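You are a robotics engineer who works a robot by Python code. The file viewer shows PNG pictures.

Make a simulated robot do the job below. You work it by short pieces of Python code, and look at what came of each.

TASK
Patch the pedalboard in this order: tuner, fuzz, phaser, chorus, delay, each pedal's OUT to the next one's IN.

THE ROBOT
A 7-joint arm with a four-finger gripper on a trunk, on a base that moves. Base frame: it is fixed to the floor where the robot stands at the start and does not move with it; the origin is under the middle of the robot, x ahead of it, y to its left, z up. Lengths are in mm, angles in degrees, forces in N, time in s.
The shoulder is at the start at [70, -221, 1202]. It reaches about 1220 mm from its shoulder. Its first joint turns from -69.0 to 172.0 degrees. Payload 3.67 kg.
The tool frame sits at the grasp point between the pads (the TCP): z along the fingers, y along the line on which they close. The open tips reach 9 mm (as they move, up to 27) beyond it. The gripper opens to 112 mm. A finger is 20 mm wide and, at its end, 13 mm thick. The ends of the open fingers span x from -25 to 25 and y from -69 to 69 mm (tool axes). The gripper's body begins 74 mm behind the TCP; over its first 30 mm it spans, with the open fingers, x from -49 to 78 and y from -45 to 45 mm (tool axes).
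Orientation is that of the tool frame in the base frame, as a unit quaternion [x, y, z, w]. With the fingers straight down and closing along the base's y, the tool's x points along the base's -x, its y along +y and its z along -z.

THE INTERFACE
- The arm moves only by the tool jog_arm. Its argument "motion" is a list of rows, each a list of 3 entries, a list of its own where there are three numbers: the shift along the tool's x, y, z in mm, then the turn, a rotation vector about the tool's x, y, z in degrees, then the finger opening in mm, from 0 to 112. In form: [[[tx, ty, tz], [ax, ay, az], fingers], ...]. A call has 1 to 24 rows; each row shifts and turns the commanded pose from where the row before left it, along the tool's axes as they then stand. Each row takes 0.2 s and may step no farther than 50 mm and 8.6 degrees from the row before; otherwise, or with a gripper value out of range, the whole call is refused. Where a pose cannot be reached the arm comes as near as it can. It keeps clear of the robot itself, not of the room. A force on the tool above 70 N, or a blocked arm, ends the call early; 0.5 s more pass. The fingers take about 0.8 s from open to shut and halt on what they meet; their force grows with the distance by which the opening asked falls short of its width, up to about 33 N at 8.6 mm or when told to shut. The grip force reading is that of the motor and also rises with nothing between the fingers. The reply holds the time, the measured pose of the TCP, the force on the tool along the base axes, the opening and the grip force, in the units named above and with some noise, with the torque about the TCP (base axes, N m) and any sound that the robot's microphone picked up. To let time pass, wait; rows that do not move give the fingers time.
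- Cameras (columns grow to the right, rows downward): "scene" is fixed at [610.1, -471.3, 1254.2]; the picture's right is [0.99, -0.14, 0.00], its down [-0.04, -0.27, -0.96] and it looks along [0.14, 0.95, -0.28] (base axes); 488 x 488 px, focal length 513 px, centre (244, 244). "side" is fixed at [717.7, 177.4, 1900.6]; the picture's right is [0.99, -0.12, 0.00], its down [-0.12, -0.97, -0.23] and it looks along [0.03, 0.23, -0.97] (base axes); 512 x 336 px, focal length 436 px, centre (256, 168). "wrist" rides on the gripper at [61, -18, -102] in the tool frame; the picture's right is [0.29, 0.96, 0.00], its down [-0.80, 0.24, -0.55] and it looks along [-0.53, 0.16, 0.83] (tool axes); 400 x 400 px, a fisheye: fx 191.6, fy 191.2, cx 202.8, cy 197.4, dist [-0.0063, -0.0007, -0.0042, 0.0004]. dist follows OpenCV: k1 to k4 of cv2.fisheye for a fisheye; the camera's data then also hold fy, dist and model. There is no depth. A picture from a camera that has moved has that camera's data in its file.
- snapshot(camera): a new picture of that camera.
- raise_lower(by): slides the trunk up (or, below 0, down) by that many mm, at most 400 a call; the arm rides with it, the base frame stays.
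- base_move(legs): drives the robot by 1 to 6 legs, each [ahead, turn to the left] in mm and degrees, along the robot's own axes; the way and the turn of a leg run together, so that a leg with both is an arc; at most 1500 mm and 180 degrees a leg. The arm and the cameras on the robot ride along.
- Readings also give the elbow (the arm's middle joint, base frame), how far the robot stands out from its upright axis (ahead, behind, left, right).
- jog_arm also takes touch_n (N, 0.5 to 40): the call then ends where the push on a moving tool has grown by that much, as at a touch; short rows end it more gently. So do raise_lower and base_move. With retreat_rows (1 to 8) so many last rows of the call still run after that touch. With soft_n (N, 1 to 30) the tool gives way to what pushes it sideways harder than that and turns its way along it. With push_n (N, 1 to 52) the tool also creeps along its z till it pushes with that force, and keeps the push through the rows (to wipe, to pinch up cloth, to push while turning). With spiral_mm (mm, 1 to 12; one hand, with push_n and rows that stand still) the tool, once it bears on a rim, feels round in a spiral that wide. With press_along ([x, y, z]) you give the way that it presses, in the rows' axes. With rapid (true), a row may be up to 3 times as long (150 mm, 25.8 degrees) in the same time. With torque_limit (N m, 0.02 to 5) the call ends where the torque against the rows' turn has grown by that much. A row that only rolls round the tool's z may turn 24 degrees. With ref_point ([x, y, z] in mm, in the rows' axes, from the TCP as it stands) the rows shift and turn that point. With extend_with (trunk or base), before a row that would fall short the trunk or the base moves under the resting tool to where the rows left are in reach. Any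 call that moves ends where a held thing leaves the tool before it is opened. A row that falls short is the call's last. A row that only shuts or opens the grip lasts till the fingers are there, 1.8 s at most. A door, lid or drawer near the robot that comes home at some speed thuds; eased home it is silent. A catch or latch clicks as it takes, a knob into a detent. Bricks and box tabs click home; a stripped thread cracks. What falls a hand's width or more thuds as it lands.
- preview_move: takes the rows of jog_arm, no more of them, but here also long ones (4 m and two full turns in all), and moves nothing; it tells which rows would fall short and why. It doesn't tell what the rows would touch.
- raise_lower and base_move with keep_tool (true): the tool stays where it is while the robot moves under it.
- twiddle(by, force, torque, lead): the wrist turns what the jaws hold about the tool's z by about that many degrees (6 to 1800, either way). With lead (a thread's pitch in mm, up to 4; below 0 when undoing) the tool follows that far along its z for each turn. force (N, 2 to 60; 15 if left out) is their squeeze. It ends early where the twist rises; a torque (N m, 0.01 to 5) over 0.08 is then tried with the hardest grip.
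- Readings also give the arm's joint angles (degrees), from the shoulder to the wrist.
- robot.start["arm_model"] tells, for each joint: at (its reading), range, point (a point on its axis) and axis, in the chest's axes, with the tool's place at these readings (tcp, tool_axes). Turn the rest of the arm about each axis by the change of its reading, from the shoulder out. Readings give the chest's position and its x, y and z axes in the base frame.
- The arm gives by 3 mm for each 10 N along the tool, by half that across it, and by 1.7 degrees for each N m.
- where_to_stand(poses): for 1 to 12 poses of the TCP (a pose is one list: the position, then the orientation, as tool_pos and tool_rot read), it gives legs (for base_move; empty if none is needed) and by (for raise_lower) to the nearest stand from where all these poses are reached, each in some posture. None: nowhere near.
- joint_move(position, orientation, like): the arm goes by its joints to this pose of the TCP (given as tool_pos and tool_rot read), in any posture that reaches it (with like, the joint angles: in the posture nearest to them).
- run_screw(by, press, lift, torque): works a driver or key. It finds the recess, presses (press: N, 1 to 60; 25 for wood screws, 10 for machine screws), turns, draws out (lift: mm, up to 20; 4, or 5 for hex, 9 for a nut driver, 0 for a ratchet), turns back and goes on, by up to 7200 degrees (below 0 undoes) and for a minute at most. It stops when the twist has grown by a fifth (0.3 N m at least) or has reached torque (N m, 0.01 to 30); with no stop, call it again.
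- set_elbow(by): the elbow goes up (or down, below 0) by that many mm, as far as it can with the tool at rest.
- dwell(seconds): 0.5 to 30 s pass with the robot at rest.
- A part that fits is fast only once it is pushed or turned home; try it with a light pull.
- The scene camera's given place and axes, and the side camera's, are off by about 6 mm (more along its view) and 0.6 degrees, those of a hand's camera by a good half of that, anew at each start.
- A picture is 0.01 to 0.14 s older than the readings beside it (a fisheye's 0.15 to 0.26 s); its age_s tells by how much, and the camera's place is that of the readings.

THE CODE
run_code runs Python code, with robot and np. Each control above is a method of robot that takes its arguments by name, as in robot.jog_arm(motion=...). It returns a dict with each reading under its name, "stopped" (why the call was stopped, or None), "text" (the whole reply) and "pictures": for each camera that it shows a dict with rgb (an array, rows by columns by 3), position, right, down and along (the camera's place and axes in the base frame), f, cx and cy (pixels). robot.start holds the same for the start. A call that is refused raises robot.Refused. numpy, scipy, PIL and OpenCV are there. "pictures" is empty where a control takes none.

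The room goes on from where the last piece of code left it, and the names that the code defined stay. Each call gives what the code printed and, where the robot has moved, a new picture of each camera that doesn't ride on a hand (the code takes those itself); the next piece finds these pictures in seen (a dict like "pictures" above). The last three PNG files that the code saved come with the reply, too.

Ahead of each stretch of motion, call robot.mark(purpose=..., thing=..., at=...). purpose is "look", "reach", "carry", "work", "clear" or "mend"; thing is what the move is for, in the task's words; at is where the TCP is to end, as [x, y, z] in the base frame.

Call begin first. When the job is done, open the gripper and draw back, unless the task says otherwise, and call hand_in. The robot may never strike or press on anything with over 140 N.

Request:
begin()

```text
The code runs in /workdir/runs/start0.
t: 0.0
tool_pos: [604.0, 59.5, 1133.6]
tool_rot: [0.0, 1.0, 0.0, 0.0]
contact_force: [0.3, -0.8, -1.5]
ft_torque: [-0.04, 0.0, 0.02]
opening: 112.0
gripper_force: 0.0
joint angles: [157.1, -5.9, 29.4, 111.8, -8.6, -45.7, 35.4]
elbow: [300.8, -150.1, 1664.8]
trunk travel left (down, up): [-650.0, 190.0]
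robot x, y, heading: [-0.4, -1.3, -0.1]
stands out: [674.0, 280.0, 300.0, 300.0]
chest position: [0.8, -0.5, 1201.2]
chest axes: [[1.0, 0.0, -0.0001], [0.0, 1.0, 0.0001], [0.0001, -0.0001, 1.0]]
at 0 s; pictures: scene, side
```

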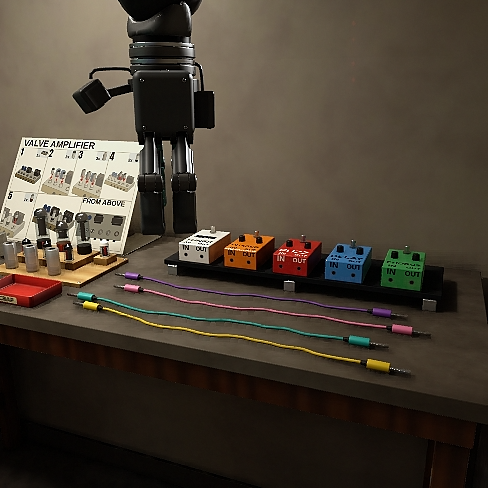

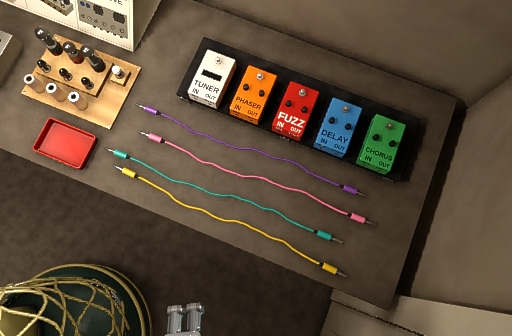

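```python
from PIL import Image
import pprint
s=robot.start
print({k:v for k,v in s.items() if k not in ('pictures','text')})
for k,p in s['pictures'].items():
    print(k,{a:b for a,b in p.items() if a!='rgb'})
def up(rgb,box,sc,name):
    im=Image.fromarray(rgb).crop(box); im=im.resize((int(im.width*sc),int(im.height*sc)),Image.BICUBIC); im.save(name)
up(s['pictures']['scene']['rgb'],(150,210,450,320),5,'a.png')
up(s['pictures']['side']['rgb'],(90,20,430,300),4,'b.png')
w=robot.snapshot(camera='wrist')
print(w.keys()); 
p=w['pictures']['wrist']; print({a:b for a,b in p.items() if a!='rgb'})
up(p['rgb'],(0,0,400,400),2.5,'c.png')
```

```text
{'stopped': None, 't': 0.0, 'tool_pos': [604.0, 59.5, 1133.6], 'tool_rot': [0.0, 1.0, 0.0, 0.0], 'contact_force': [0.3, -0.8, -1.5], 'ft_torque': [-0.04, 0.0, 0.02], 'opening': 112.0, 'gripper_force': 0.0, 'joint angles': [157.1, -5.9, 29.4, 111.8, -8.6, -45.7, 35.4], 'elbow': [300.8, -150.1, 1664.8], 'trunk travel left (down, up)': [-650.0, 190.0], 'robot x, y, heading': [-0.4, -1.3, -0.1], 'stands out': [674.0, 280.0, 300.0, 300.0], 'chest position': [0.8, -0.5, 1201.2], 'chest axes': [[1.0, 0.0, -0.0001], [0.0, 1.0, 0.0001], [0.0001, -0.0001, 1.0]], 'arm_model': {'at': [157.11, -5.95, 29.38, 111.8, -8.65, -45.68, 35.37], 'range': [[-66.0, 170.0], [-23.0, 147.0], [-147.0, 147.0], [2.0, 144.0], [-164.0, 164.0], [-115.0, 115.0], [-172.0, 172.0]], 'point': [[69.8, -136.0, 0.1], [69.8, -221.3, 0.1], [130.2, -205.1, 143.1], [299.5, -149.5, 462.5], [412.9, -75.7, 381.1], [603.3, 59.6, 153.1], [603.4, 59.6, 98.1]], 'axis': [[0.0, -1.0, 0.0001], [0.9213, -0.0001, -0.3888], [0.3867, 0.1037, 0.9163], [-0.4871, 0.8667, 0.1075], [0.5834, 0.4145, -0.6985], [0.5793, -0.8151, 0.0001], [0.0002, 0.0, -1.0]], 'slides': [False, False, False, False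, False, False, False], 'tcp': [603.4, 59.6, -68.4], 'tool_axes': [[-1.0, -0.0005, -0.0002], [-0.0005, 1.0, 0.0], [0.0002, 0.0, -1.0]]}}
scene {'position': array([ 610.1, -471.3, 1254.2]), 'right': array([ 0.99  , -0.1412,  0.    ]), 'down': array([-0.039 , -0.2731, -0.9612]), 'along': array([ 0.1358,  0.9515, -0.2759]), 'f': 513.3, 'cx': 244.0, 'cy': 244.0, 'age_s': 0.024}
wrist {'position': array([ 542.3,   40.6, 1236.5]), 'right': array([-2.877e-01,  9.578e-01,  4.000e-04]), 'down': array([0.7977, 0.2395, 0.5534]), 'along': array([ 0.5299,  0.1595, -0.8329]), 'f': 191.6, 'cx': 202.8, 'cy': 197.4, 'fy': 191.2, 'dist': array([-0.0063, -0.0007, -0.0042,  0.0004]), 'model': 'fisheye', 'age_s': 0.26}
side {'position': array([ 717.7,  177.4, 1900.6]), 'right': array([ 0.993 , -0.1184,  0.    ]), 'down': array([-0.1152, -0.9664, -0.2298]), 'along': array([ 0.0272,  0.2282, -0.9732]), 'f': 435.5, 'cx': 256.0, 'cy': 168.0, 'age_s': 0.038}
dict_keys(['stopped', 'text', 'taken', 'pictures'])
{'position': array([ 542.3,   40.6, 1236.5]), 'right': array([-2.877e-01,  9.578e-01,  4.000e-04]), 'down': array([0.7977, 0.2395, 0.5534]), 'along': array([ 0.5299,  0.1595, -0.8329]), 'f': 191.6, 'cx': 202.8, 'cy': 197.4, 'fy': 191.2, 'dist': array([-0.0063, -0.0007, -0.0042,  0.0004]), 'model': 'fisheye', 'age_s': 0.26}
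at 0 s; pictures: a.png, b.png, c.png
```

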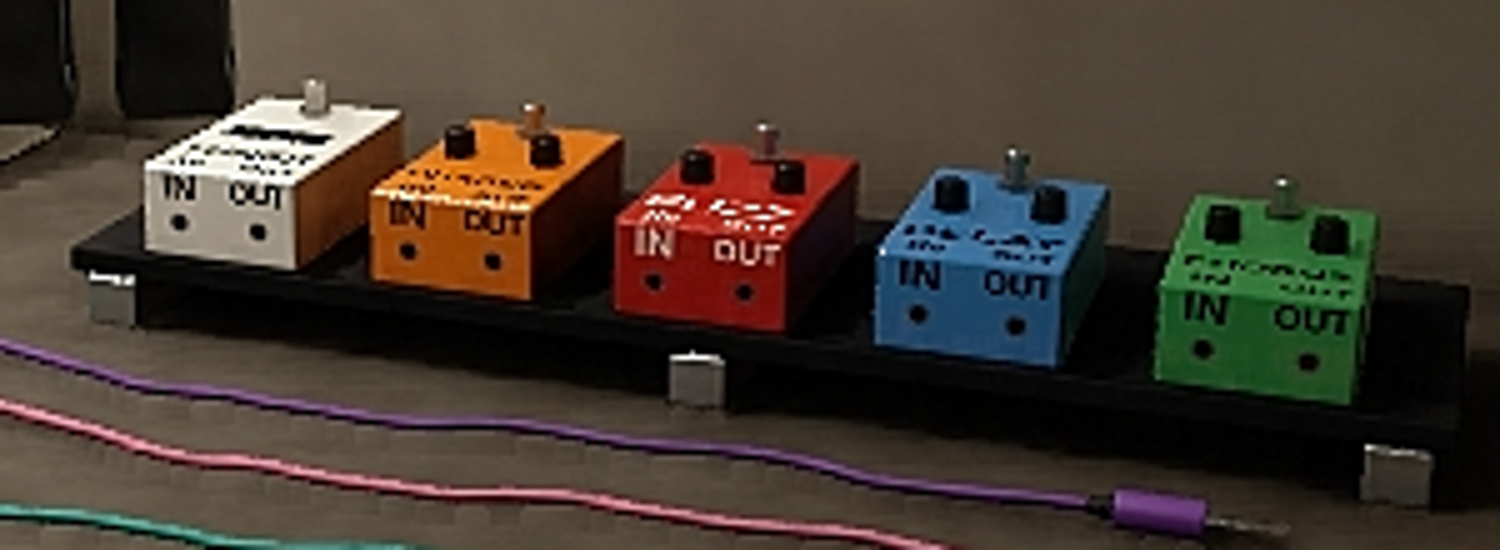

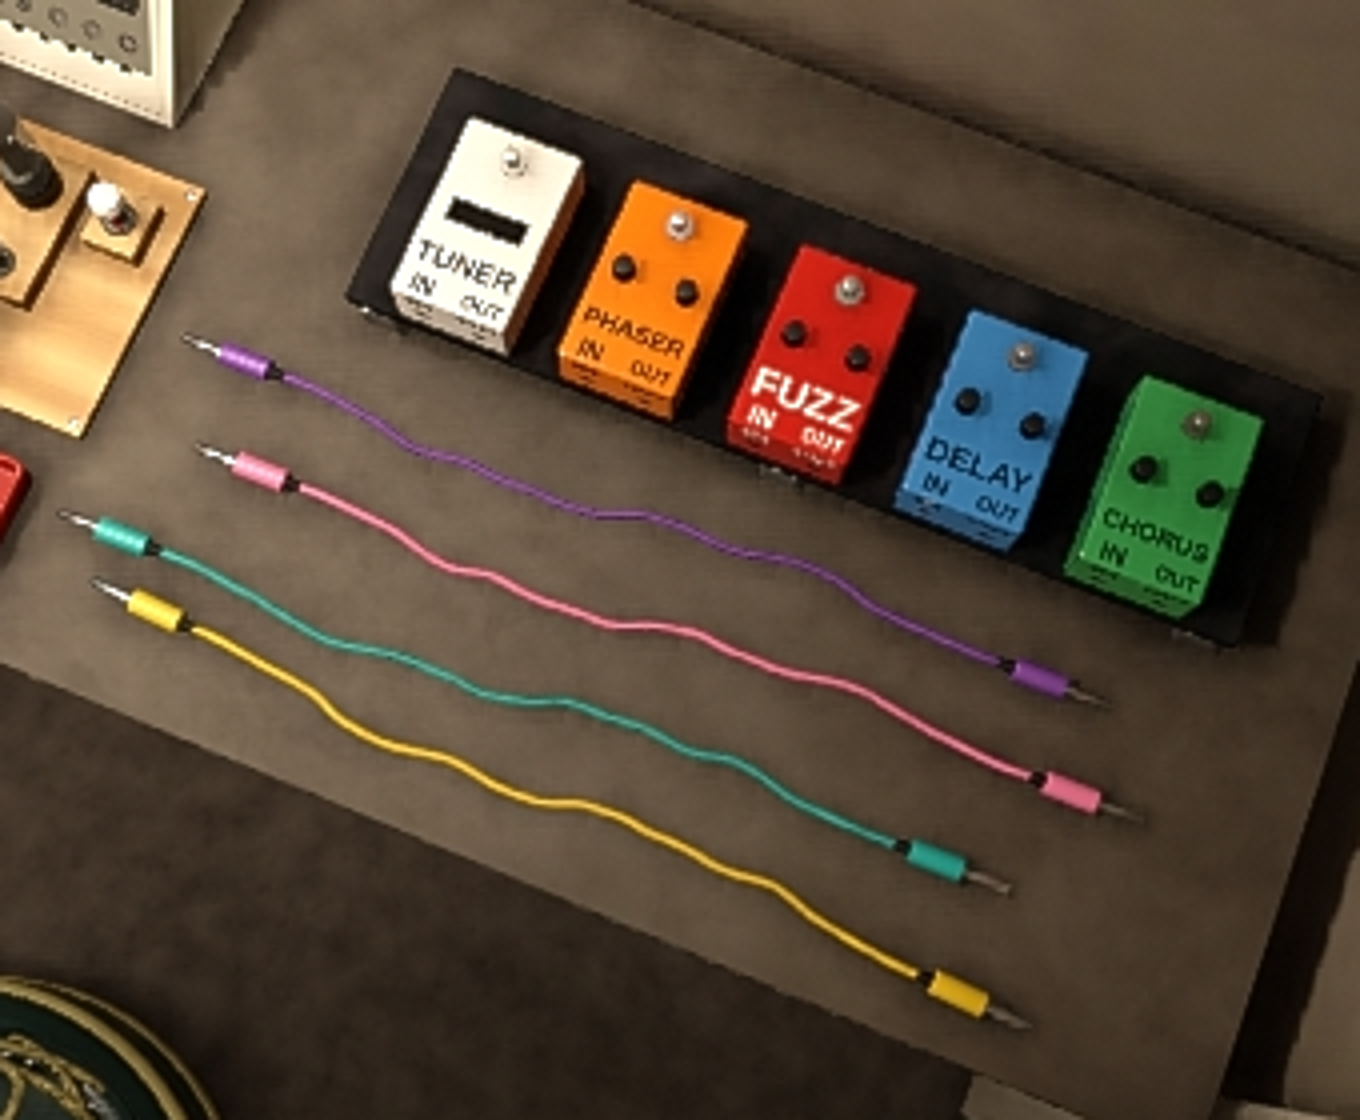

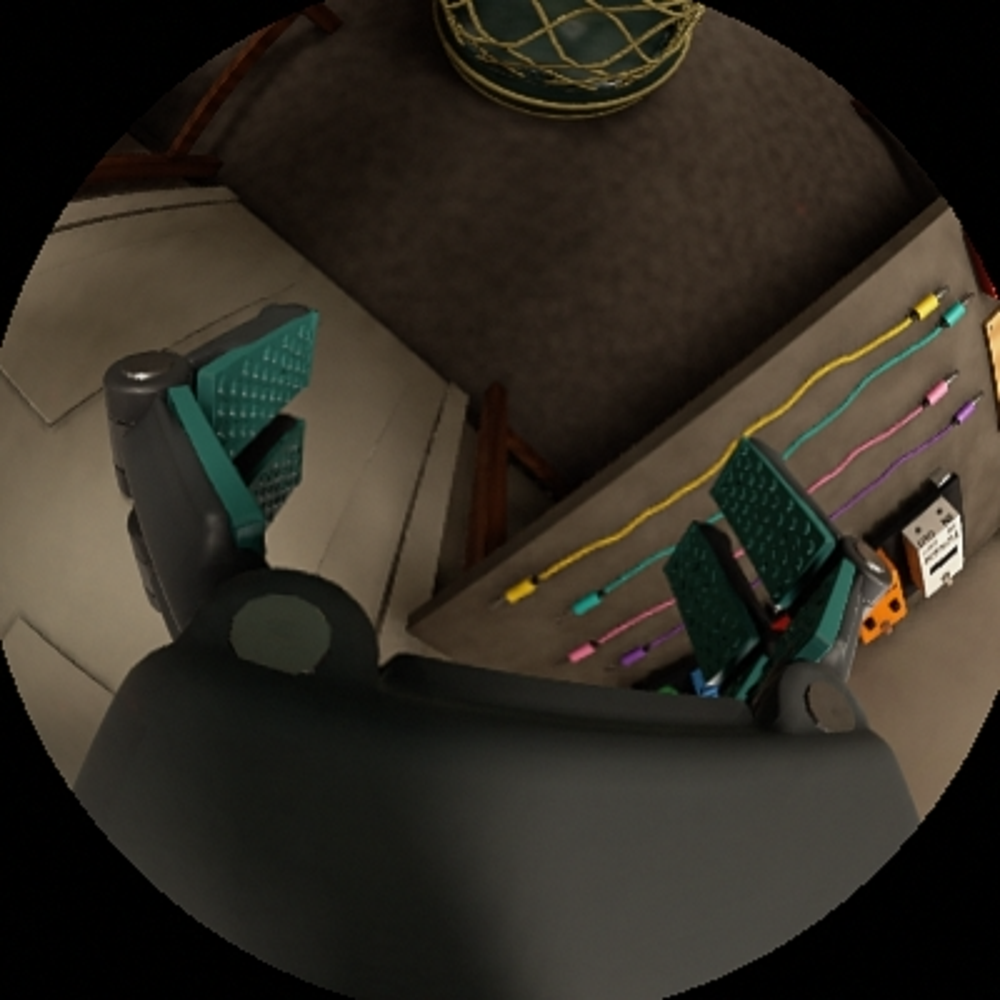

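```python
import cv2
from scipy.spatial.transform import Rotation as Rot
def snap(cam,n=1):
    ps=[robot.snapshot(camera=cam)['pictures'][cam] for _ in range(n)]
    p=dict(ps[-1]); p['rgb']=np.mean([q['rgb'].astype(float) for q in ps],0).round().astype(np.uint8)
    return p
S0=snap('scene',8); D0=snap('side',8); W0=snap('wrist',8)
from PIL import ImageDraw
def zoom(p,box,sc,name,gam=1.0,grid=10,pts=None):
    rgb=p['rgb'] if isinstance(p,dict) else p
    a=(255*(rgb/255.)**gam).astype(np.uint8)
    im=Image.fromarray(a).crop(box); im=im.resize((int(im.width*sc),int(im.height*sc)),Image.BICUBIC)
    d=ImageDraw.Draw(im)
    if grid:
        for x in range((box[0]//grid+1)*grid,box[2],grid):
            X=(x-box[0]+.5)*sc; d.line([(X,0),(X,8)],fill=(255,255,0)); d.text((X+2,8),str(x),fill=(255,255,0))
        for y in range((box[1]//grid+1)*grid,box[3],grid):
            Y=(y-box[1]+.5)*sc; d.line([(0,Y),(8,Y)],fill=(255,255,0)); d.text((10,Y-5),str(y),fill=(255,255,0))
    if pts is not None:
        for q in pts:
            X=(q[0]-box[0]+.5)*sc;Y=(q[1]-box[1]+.5)*sc
            d.line([(X-4,Y),(X+4,Y)],fill=(0,255,255));d.line([(X,Y-4),(X,Y+4)],fill=(0,255,255))
    im.save(name)
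zoom(S0,(160,220,310,300),9,'a.png',0.7)
zoom(S0,(300,230,450,390),8,'b.png',0.7)
zoom(S0,(50,260,170,320),10,'c.png',0.7)
print(robot.snapshot(camera='scene')['text'])
```

```text
taken
at 0 s; pictures: a.png, b.png, c.png
```

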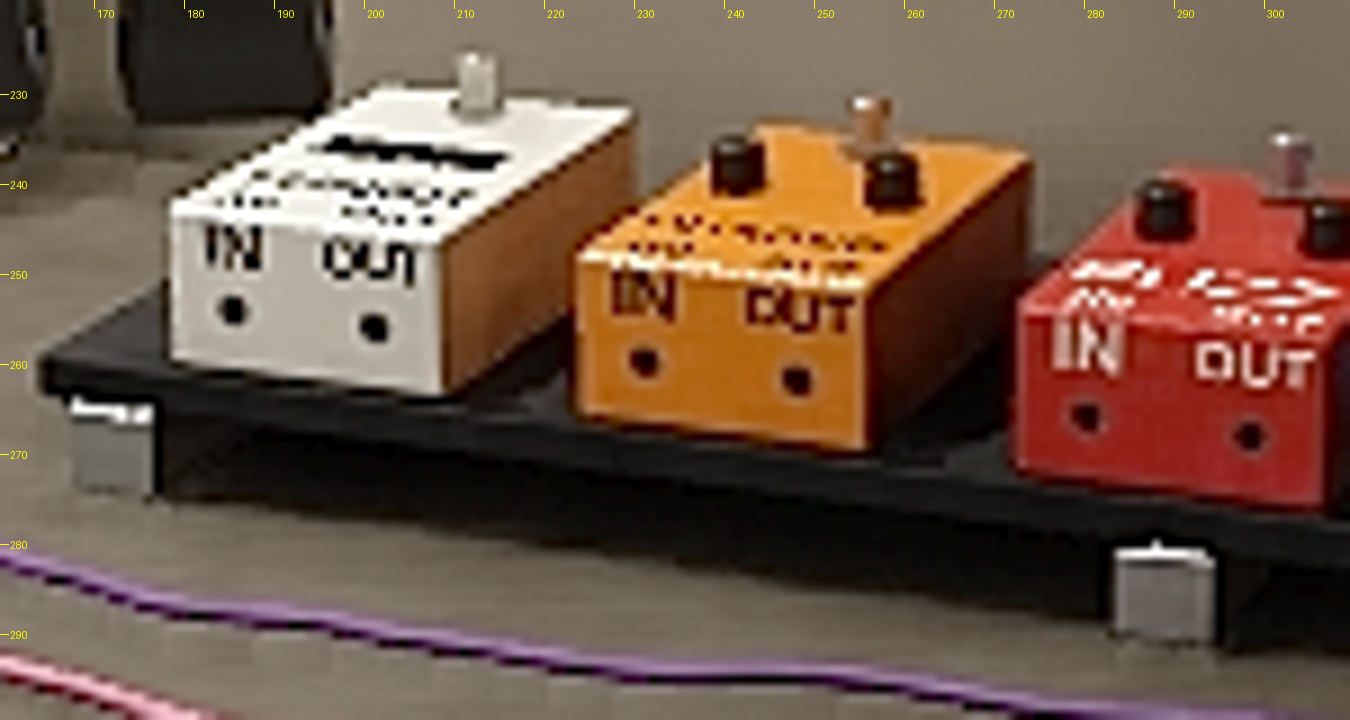

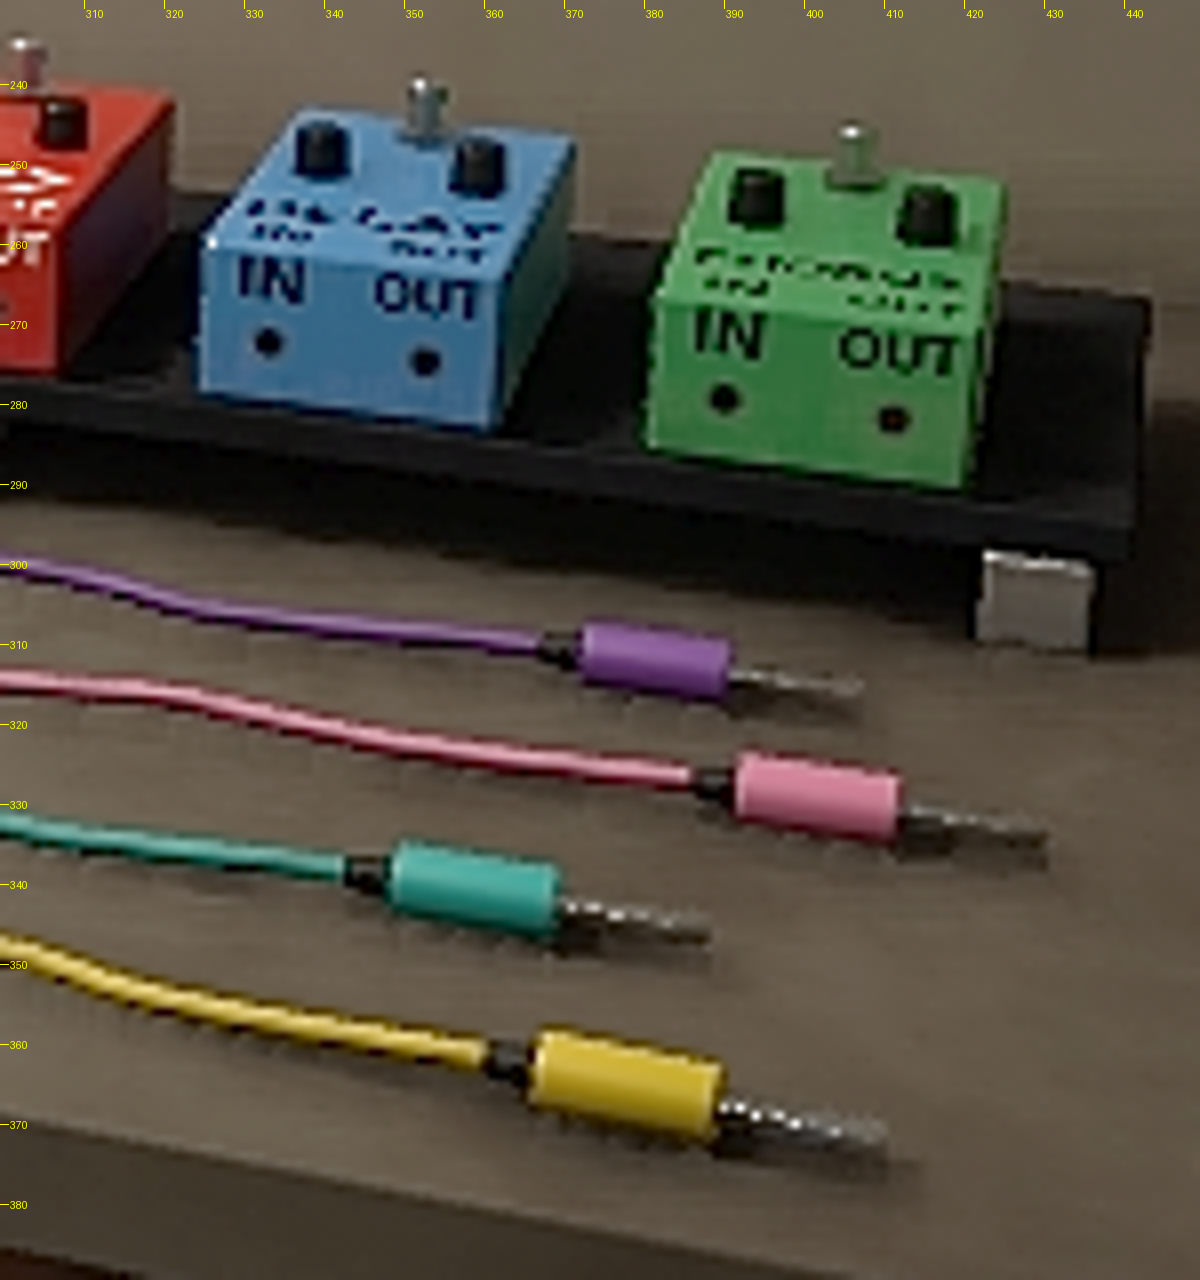

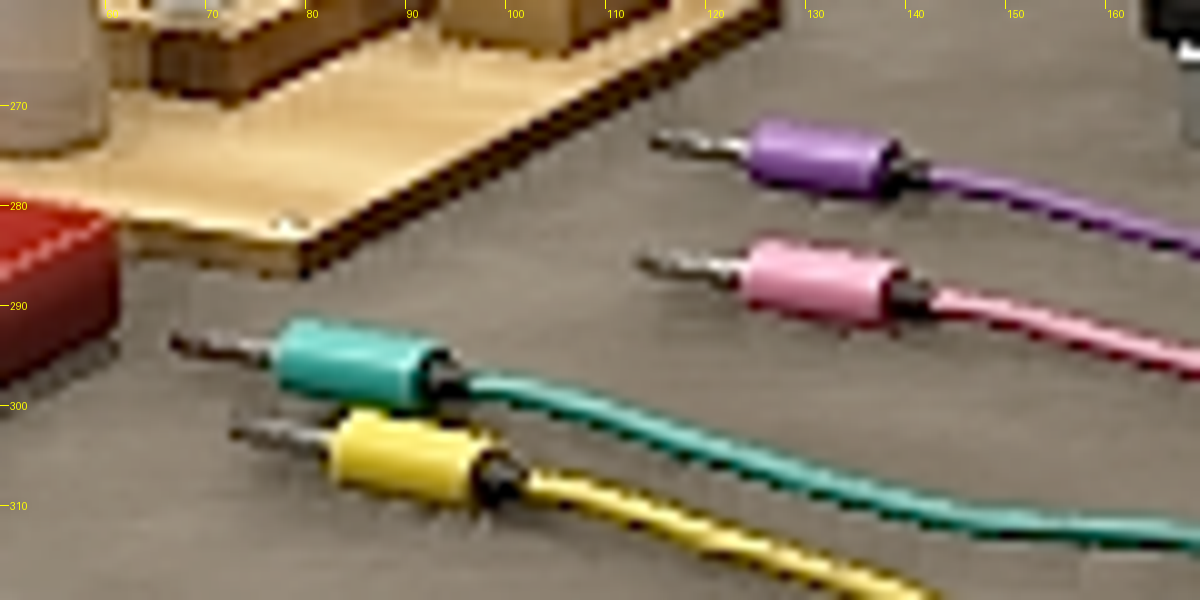

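```python
zoom(D0,(170,30,420,195),6,'a.png',0.8)
zoom(D0,(95,90,185,190),11,'b.png',0.8)
zoom(D0,(300,170,390,290),10,'c.png',0.8)
```

```text
at 0 s; pictures: a.png, b.png, c.png
```

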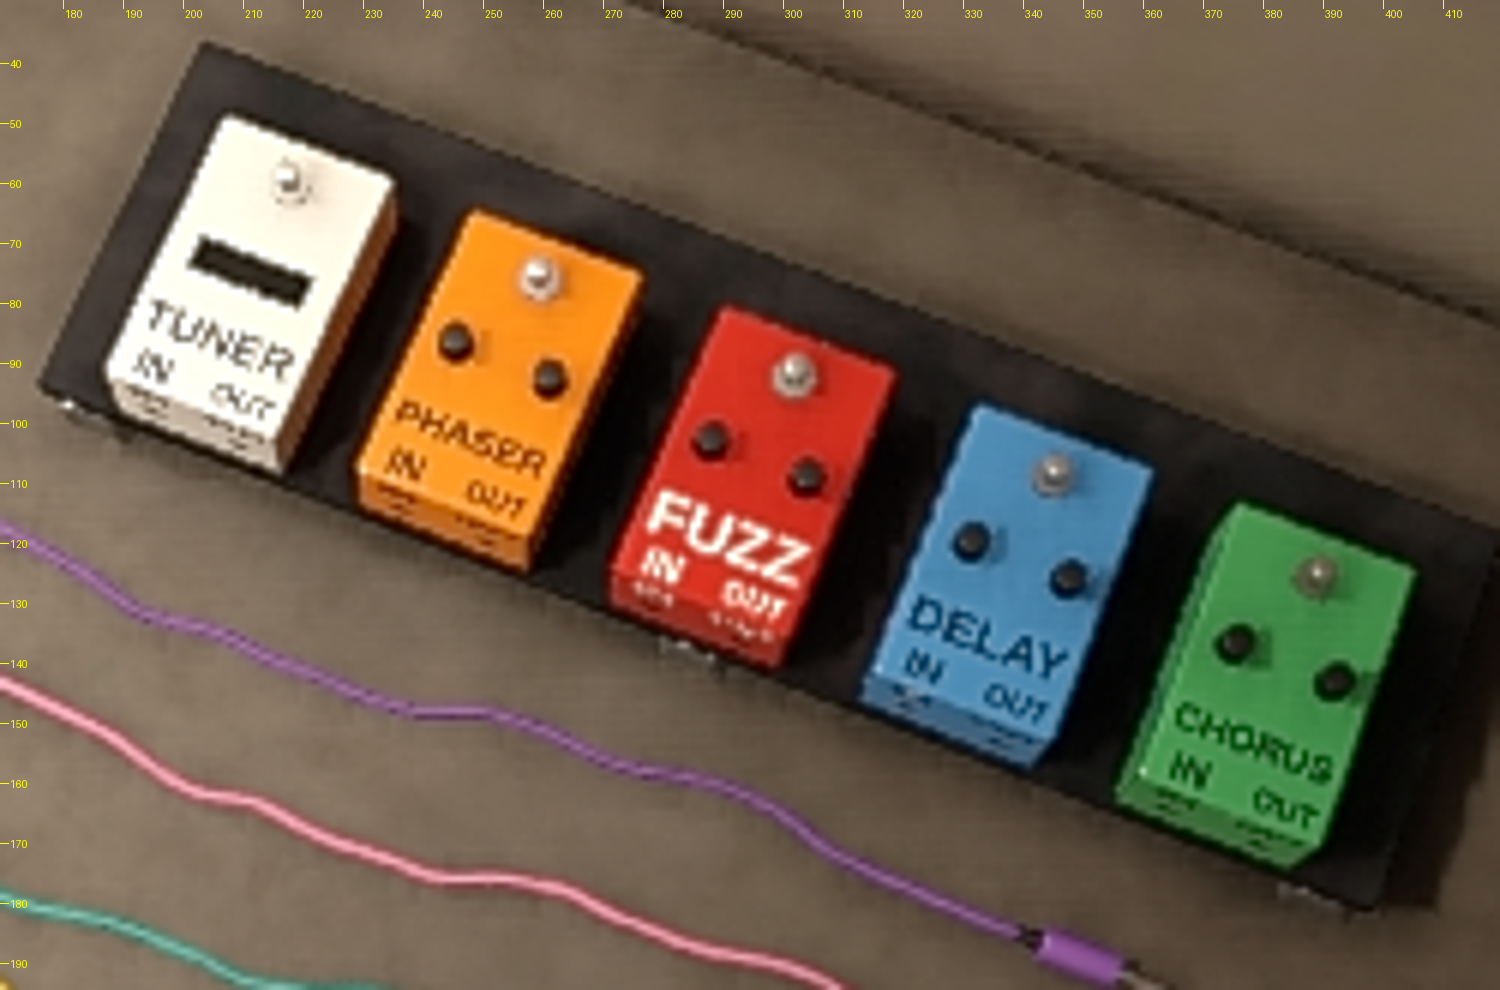

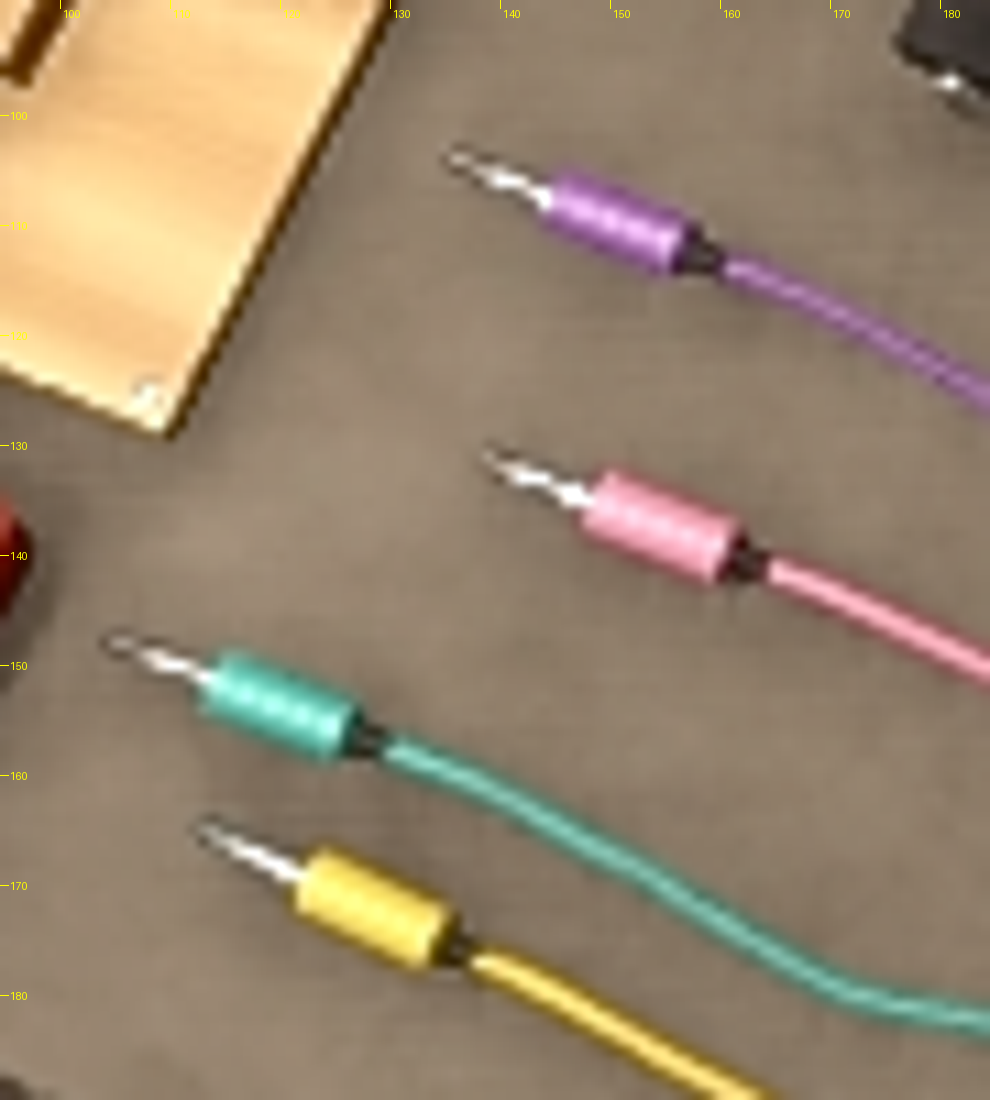

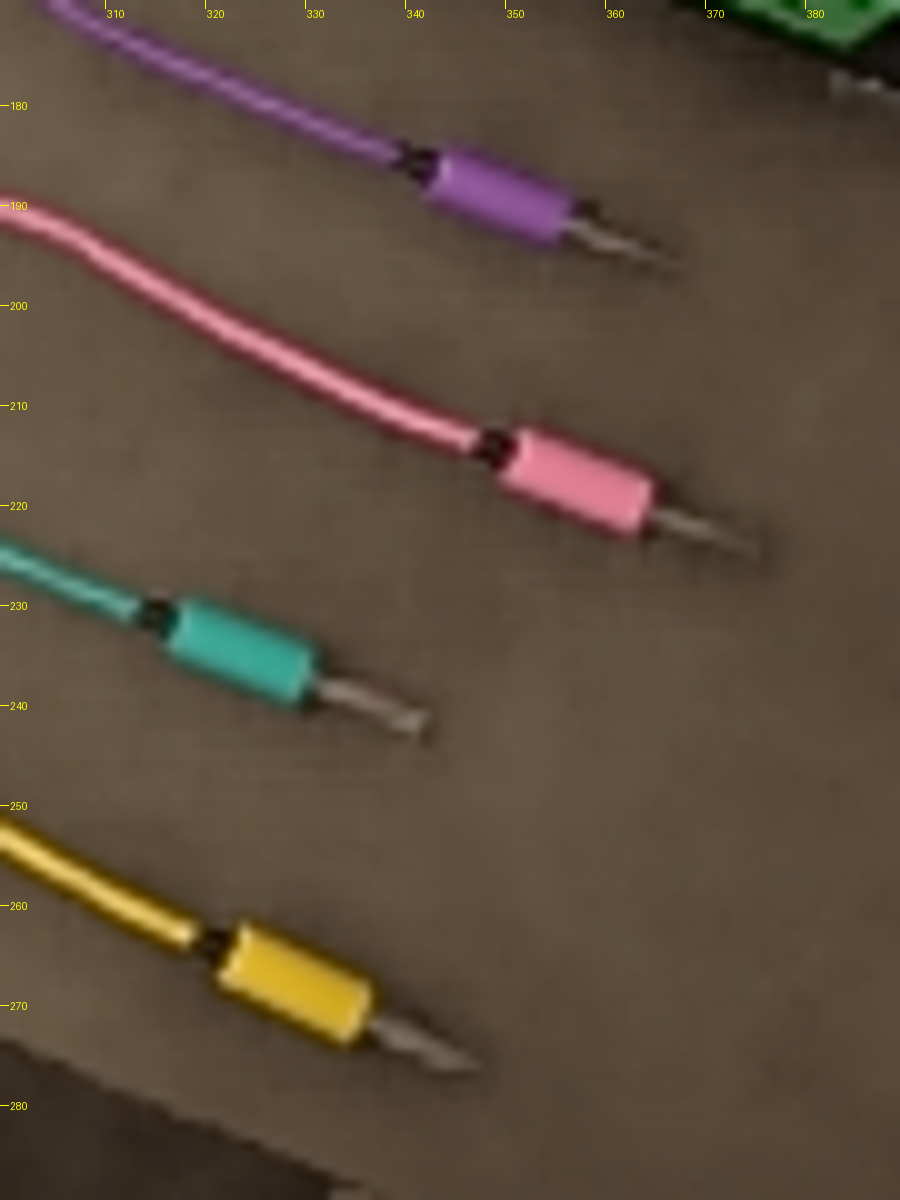

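```python
def ray(p,uv):
    u,v=uv
    if p.get('model')=='fisheye':
        x=(u-p['cx'])/p['f']; y=(v-p['cy'])/p['fy']; rd=np.hypot(x,y); th=rd; k=p['dist']
        for _ in range(20): th=rd/(1+k[0]*th**2+k[1]*th**4+k[2]*th**6+k[3]*th**8)
        c=np.array([np.sin(th)*x/max(rd,1e-9),np.sin(th)*y/max(rd,1e-9),np.cos(th)])
    else:
        c=np.array([(u+.5-p['cx'])/p['f'],(v+.5-p['cy'])/p['f'],1])
    d=c[0]*p['right']+c[1]*p['down']+c[2]*p['along']; return np.array(p['position'],float),d/np.linalg.norm(d)
def proj(p,X):
    X=np.asarray(X,float); d=X-p['position']; x,y,z=d@p['right'],d@p['down'],d@p['along']
    if p.get('model')=='fisheye':
        r=np.hypot(x,y); th=np.arctan2(r,z); k=p['dist']; rd=th*(1+k[0]*th**2+k[1]*th**4+k[2]*th**6+k[3]*th**8)
        return np.stack([p['cx']+p['f']*rd*x/r,p['cy']+p['fy']*rd*y/r],-1)
    return np.stack([p['cx']-.5+p['f']*x/z,p['cy']-.5+p['f']*y/z],-1)
def tri(obs):
    A=np.zeros((3,3));b=np.zeros(3);rs=[ray(p,uv) for p,uv in obs]
    for o,d in rs:
        M=np.eye(3)-np.outer(d,d);A+=M;b+=M@o
    X=np.linalg.solve(A,b); return X,[round(float(np.linalg.norm(np.cross(X-o,d))),1) for o,d in rs]
def onz(p,uv,z):
    o,d=ray(p,uv); return o+d*(z-o[2])/d[2]
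def uz(X,Y,box,sc): return (X/sc+box[0]-.5,Y/sc+box[1]-.5)
sa=lambda X,Y:uz(X,Y,(160,220),9); sb=lambda X,Y:uz(X,Y,(300,230),8); sc_=lambda X,Y:uz(X,Y,(50,260),10)
da=lambda X,Y:uz(X,Y,(170,30),6); db=lambda X,Y:uz(X,Y,(95,90),11); dc=lambda X,Y:uz(X,Y,(300,170),10)
P={
'tun_FL':(sa(169,208),da(105,372)),'tun_FR':(sa(441,240),da(277,443)),'tun_BR':(sa(636,110),da(396,178)),'tun_BL':(sa(375,88),da(224,113)),
'pha_FL':(sa(577,254),da(353,466)),'pha_FR':(sa(868,288),da(529,540)),'pha_BR':(sa(1033,153),da(645,272)),
'del_FL':(sb(207,245),da(872,667)),'del_FR':(sb(503,278),da(1055,738)),'del_BR':(sb(577,138),da(1156,468)),'del_BL':(sb(300,107),da(976,400)),
'cho_FL':(sb(655,295),da(1140,772)),'cho_FR':(sb(978,328),da(1322,843)),'cho_BR':(sb(1005,181),da(1418,570)),'cho_BL':(sb(716,151),da(1238,500)),
'puL':(sc_(822,160),db(615,223)),'piL':(sc_(820,283),db(660,528)),'teL':(sc_(358,364),db(278,706)),'yeL':(sc_(412,459),db(374,909)),
'puR':(sb(655,661),dc(501,197)),'piR':(sb(818,796),dc(578,482)),'teR':(sb(474,888),dc(241,652)),'yeR':(sb(627,1083),dc(296,985)),
'teRtip':(sb(711,932),dc(430,725)),'yeRtip':(sb(888,1135),dc(478,1065)),'teLtip':(sc_(172,342),db(105,638)),'puLtip':(sc_(652,141),db(446,155)),
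'wood':(sc_(302,245),db(165,433))}
np.set_printoptions(precision=1,suppress=True,linewidth=160)
T={}
for k,(a,b) in P.items():
    T[k],e=tri([(S0,a),(D0,b)]); print(k,T[k],e)
zoom(W0,(180,100,400,300),6,'a.png',0.7,pts=[proj(W0,x) for x in T.values()])
```

```text
tun_FL [614.2 598.7 952.7] [7.1, 7.1]
tun_FR [677.  561.5 952.7] [6.4, 6.4]
tun_BR [734.8 665.9 954.5] [6.6, 6.6]
tun_BL [670.1 702.7 953.6] [6.8, 6.8]
pha_FL [706.3 548.7 951.8] [7.6, 7.6]
pha_FR [769.  510.6 952. ] [6.6, 6.6]
pha_BR [827.7 614.9 953. ] [6.8, 6.8]
del_FL [893.5 445.2 948.4] [7.6, 7.6]
del_FR [956.3 409.5 948.6] [6.1, 6.1]
del_BR [1013.4  510.6  951. ] [7.1, 7.1]
del_BL [949.2 546.1 952.2] [7.8, 7.8]
cho_FL [986.4 392.4 948.5] [6.5, 6.5]
cho_FR [1048.6  356.9  949.2] [6.2, 6.2]
cho_BR [1105.3  457.6  951. ] [6.8, 6.8]
cho_BL [1043.2  493.6  951. ] [7.9, 7.9]
puL [512.7 591.2 885.9] [7.0, 7.0]
piL [517.3 518.9 884.8] [6.6, 6.6]
teL [431.6 488.5 884.5] [6.7, 6.7]
yeL [449.  440.6 883.6] [5.9, 5.9]
puR [967.9 335.2 882.3] [6.3, 6.3]
piR [974.6 266.1 881.4] [6.4, 6.4]
teR [889.9 236.8 881.2] [5.9, 5.9]
yeR [890.7 160.7 880.2] [5.8, 5.8]
teRtip [930.5 215.1 879.6] [5.4, 5.4]
yeRtip [929.4 137.9 879.5] [6.1, 6.1]
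teLtip [393.5 509.1 883.1] [6.2, 6.2]
puLtip [475.3 612.6 884.7] [6.7, 6.7]
wood [410.5 553.8 886.1] [7.1, 7.1]
at 0 s; pictures: a.png
```

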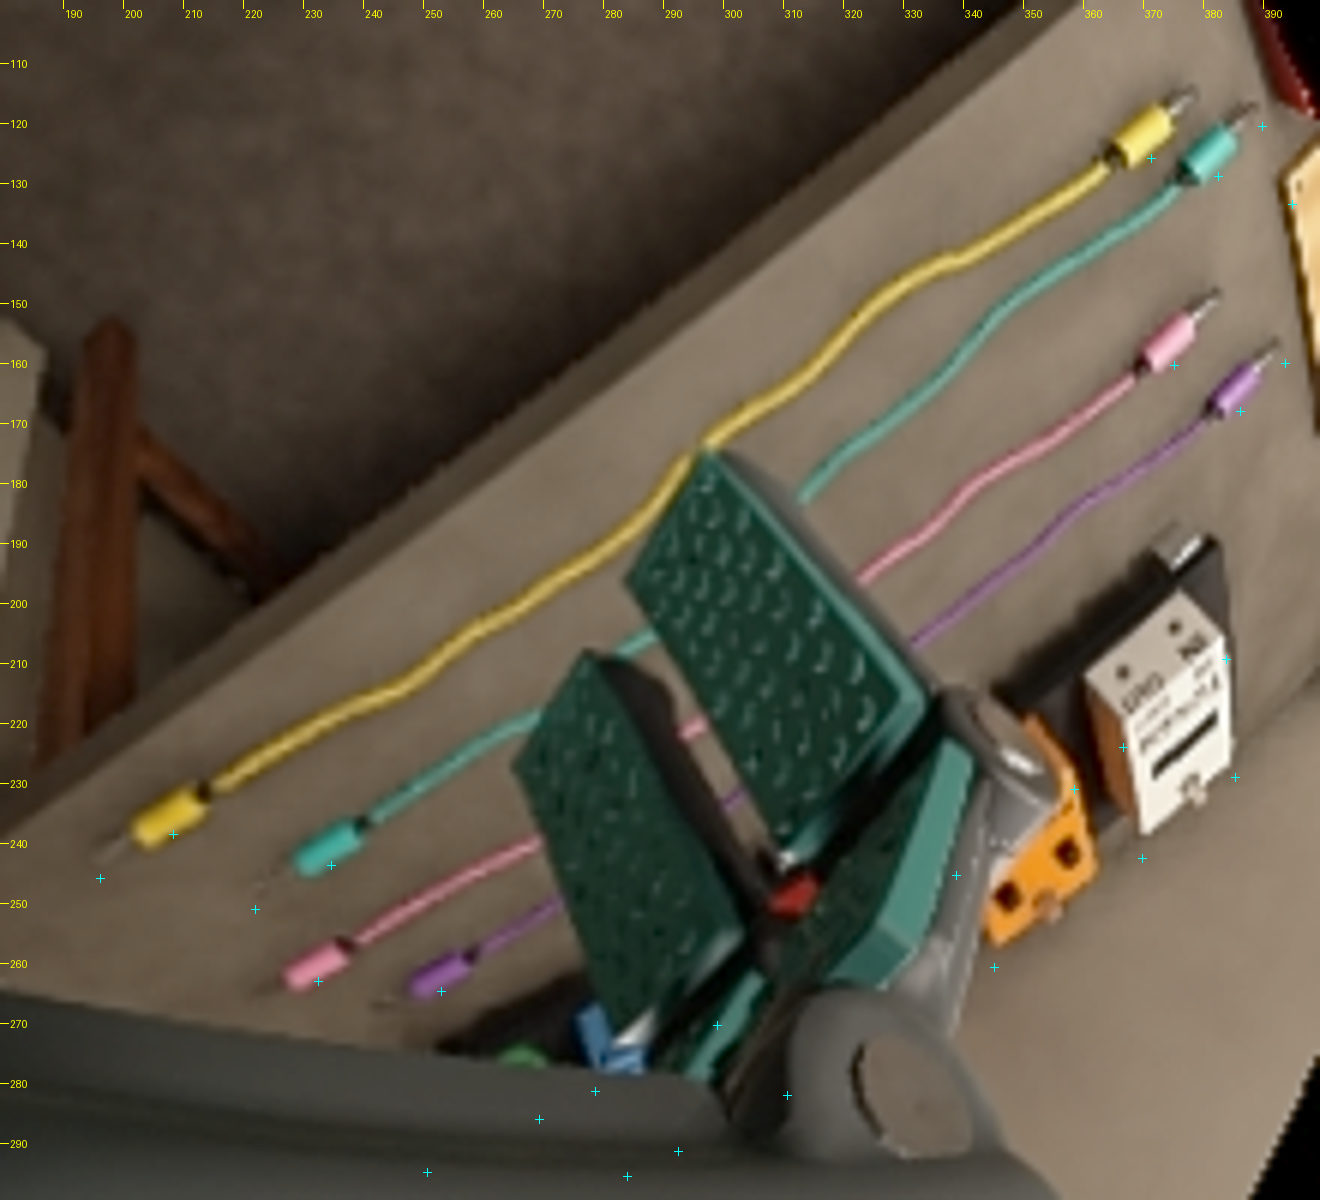

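```python
ang=np.degrees(np.arctan2(*(T['cho_FR']-T['tun_FL'])[[1,0]])); print(ang)
U=np.array([np.cos(np.radians(ang)),np.sin(np.radians(ang)),0]); N=np.array([-U[1],U[0],0]); Z=np.array([0,0,1.])
O=(T['tun_FL']+T['tun_FR'])/2
def Rdir(deg,pitch=0):
    # tool -x along heading deg, fingers down
    R=Rot.from_euler('z',deg,degrees=True)*Rot.from_quat([0,1,0,0])
    return R*Rot.from_euler('y',pitch,degrees=True)
poses=[]
for k in ['puL','teL','yeL']: poses.append(list(T[k]+[0,0,19])+list(Rdir(ang+180).as_quat()))
for k in ['puR','piR','yeR']: poses.append(list(T[k]+[0,0,19])+list(Rdir(ang).as_quat()))
for u in [19,231,443]:
    p=O+u*U-27*N; p[2]=942; poses.append(list(p)+list(Rdir(ang+90).as_quat()))
poses=[[float(x) for x in p] for p in poses]
print(robot.where_to_stand(poses=poses))
print('edge',[onz(D0,q,874) for q in [(0,150),(200,225),(398,309),(466,101)]])
print('furn',tri([(D0,(332,289)),(W0,(180,153))]))
zoom(D0,(0,0,512,336),3,'a.png',0.6,grid=50)
zoom(S0,(0,0,488,488),2.5,'b.png',0.5,grid=50)
zoom(W0,(0,0,400,400),3,'c.png',0.6,grid=50)
```

```text
-29.092969540244738
{'stopped': None, 'text': 'legs: [[0.0, 33.7], [270.4, 0.0], [0.0, -33.7]]\nby: 0.0', 'legs': [[0.0, 33.7], [270.4, 0.0], [0.0, -33.7]], 'by': 0.0, 'pictures': {}}
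edge [array([131.2, 535.8, 874. ]), array([600.5, 295.8, 874. ]), array([1026. ,   55.4,  874. ]), array([1292.,  526.,  874.])]
furn (array([1042.1,   40.7,  -59.5]), [19.5, 19.5])
at 0 s; pictures: scene, side, a.png, b.png, c.png
```

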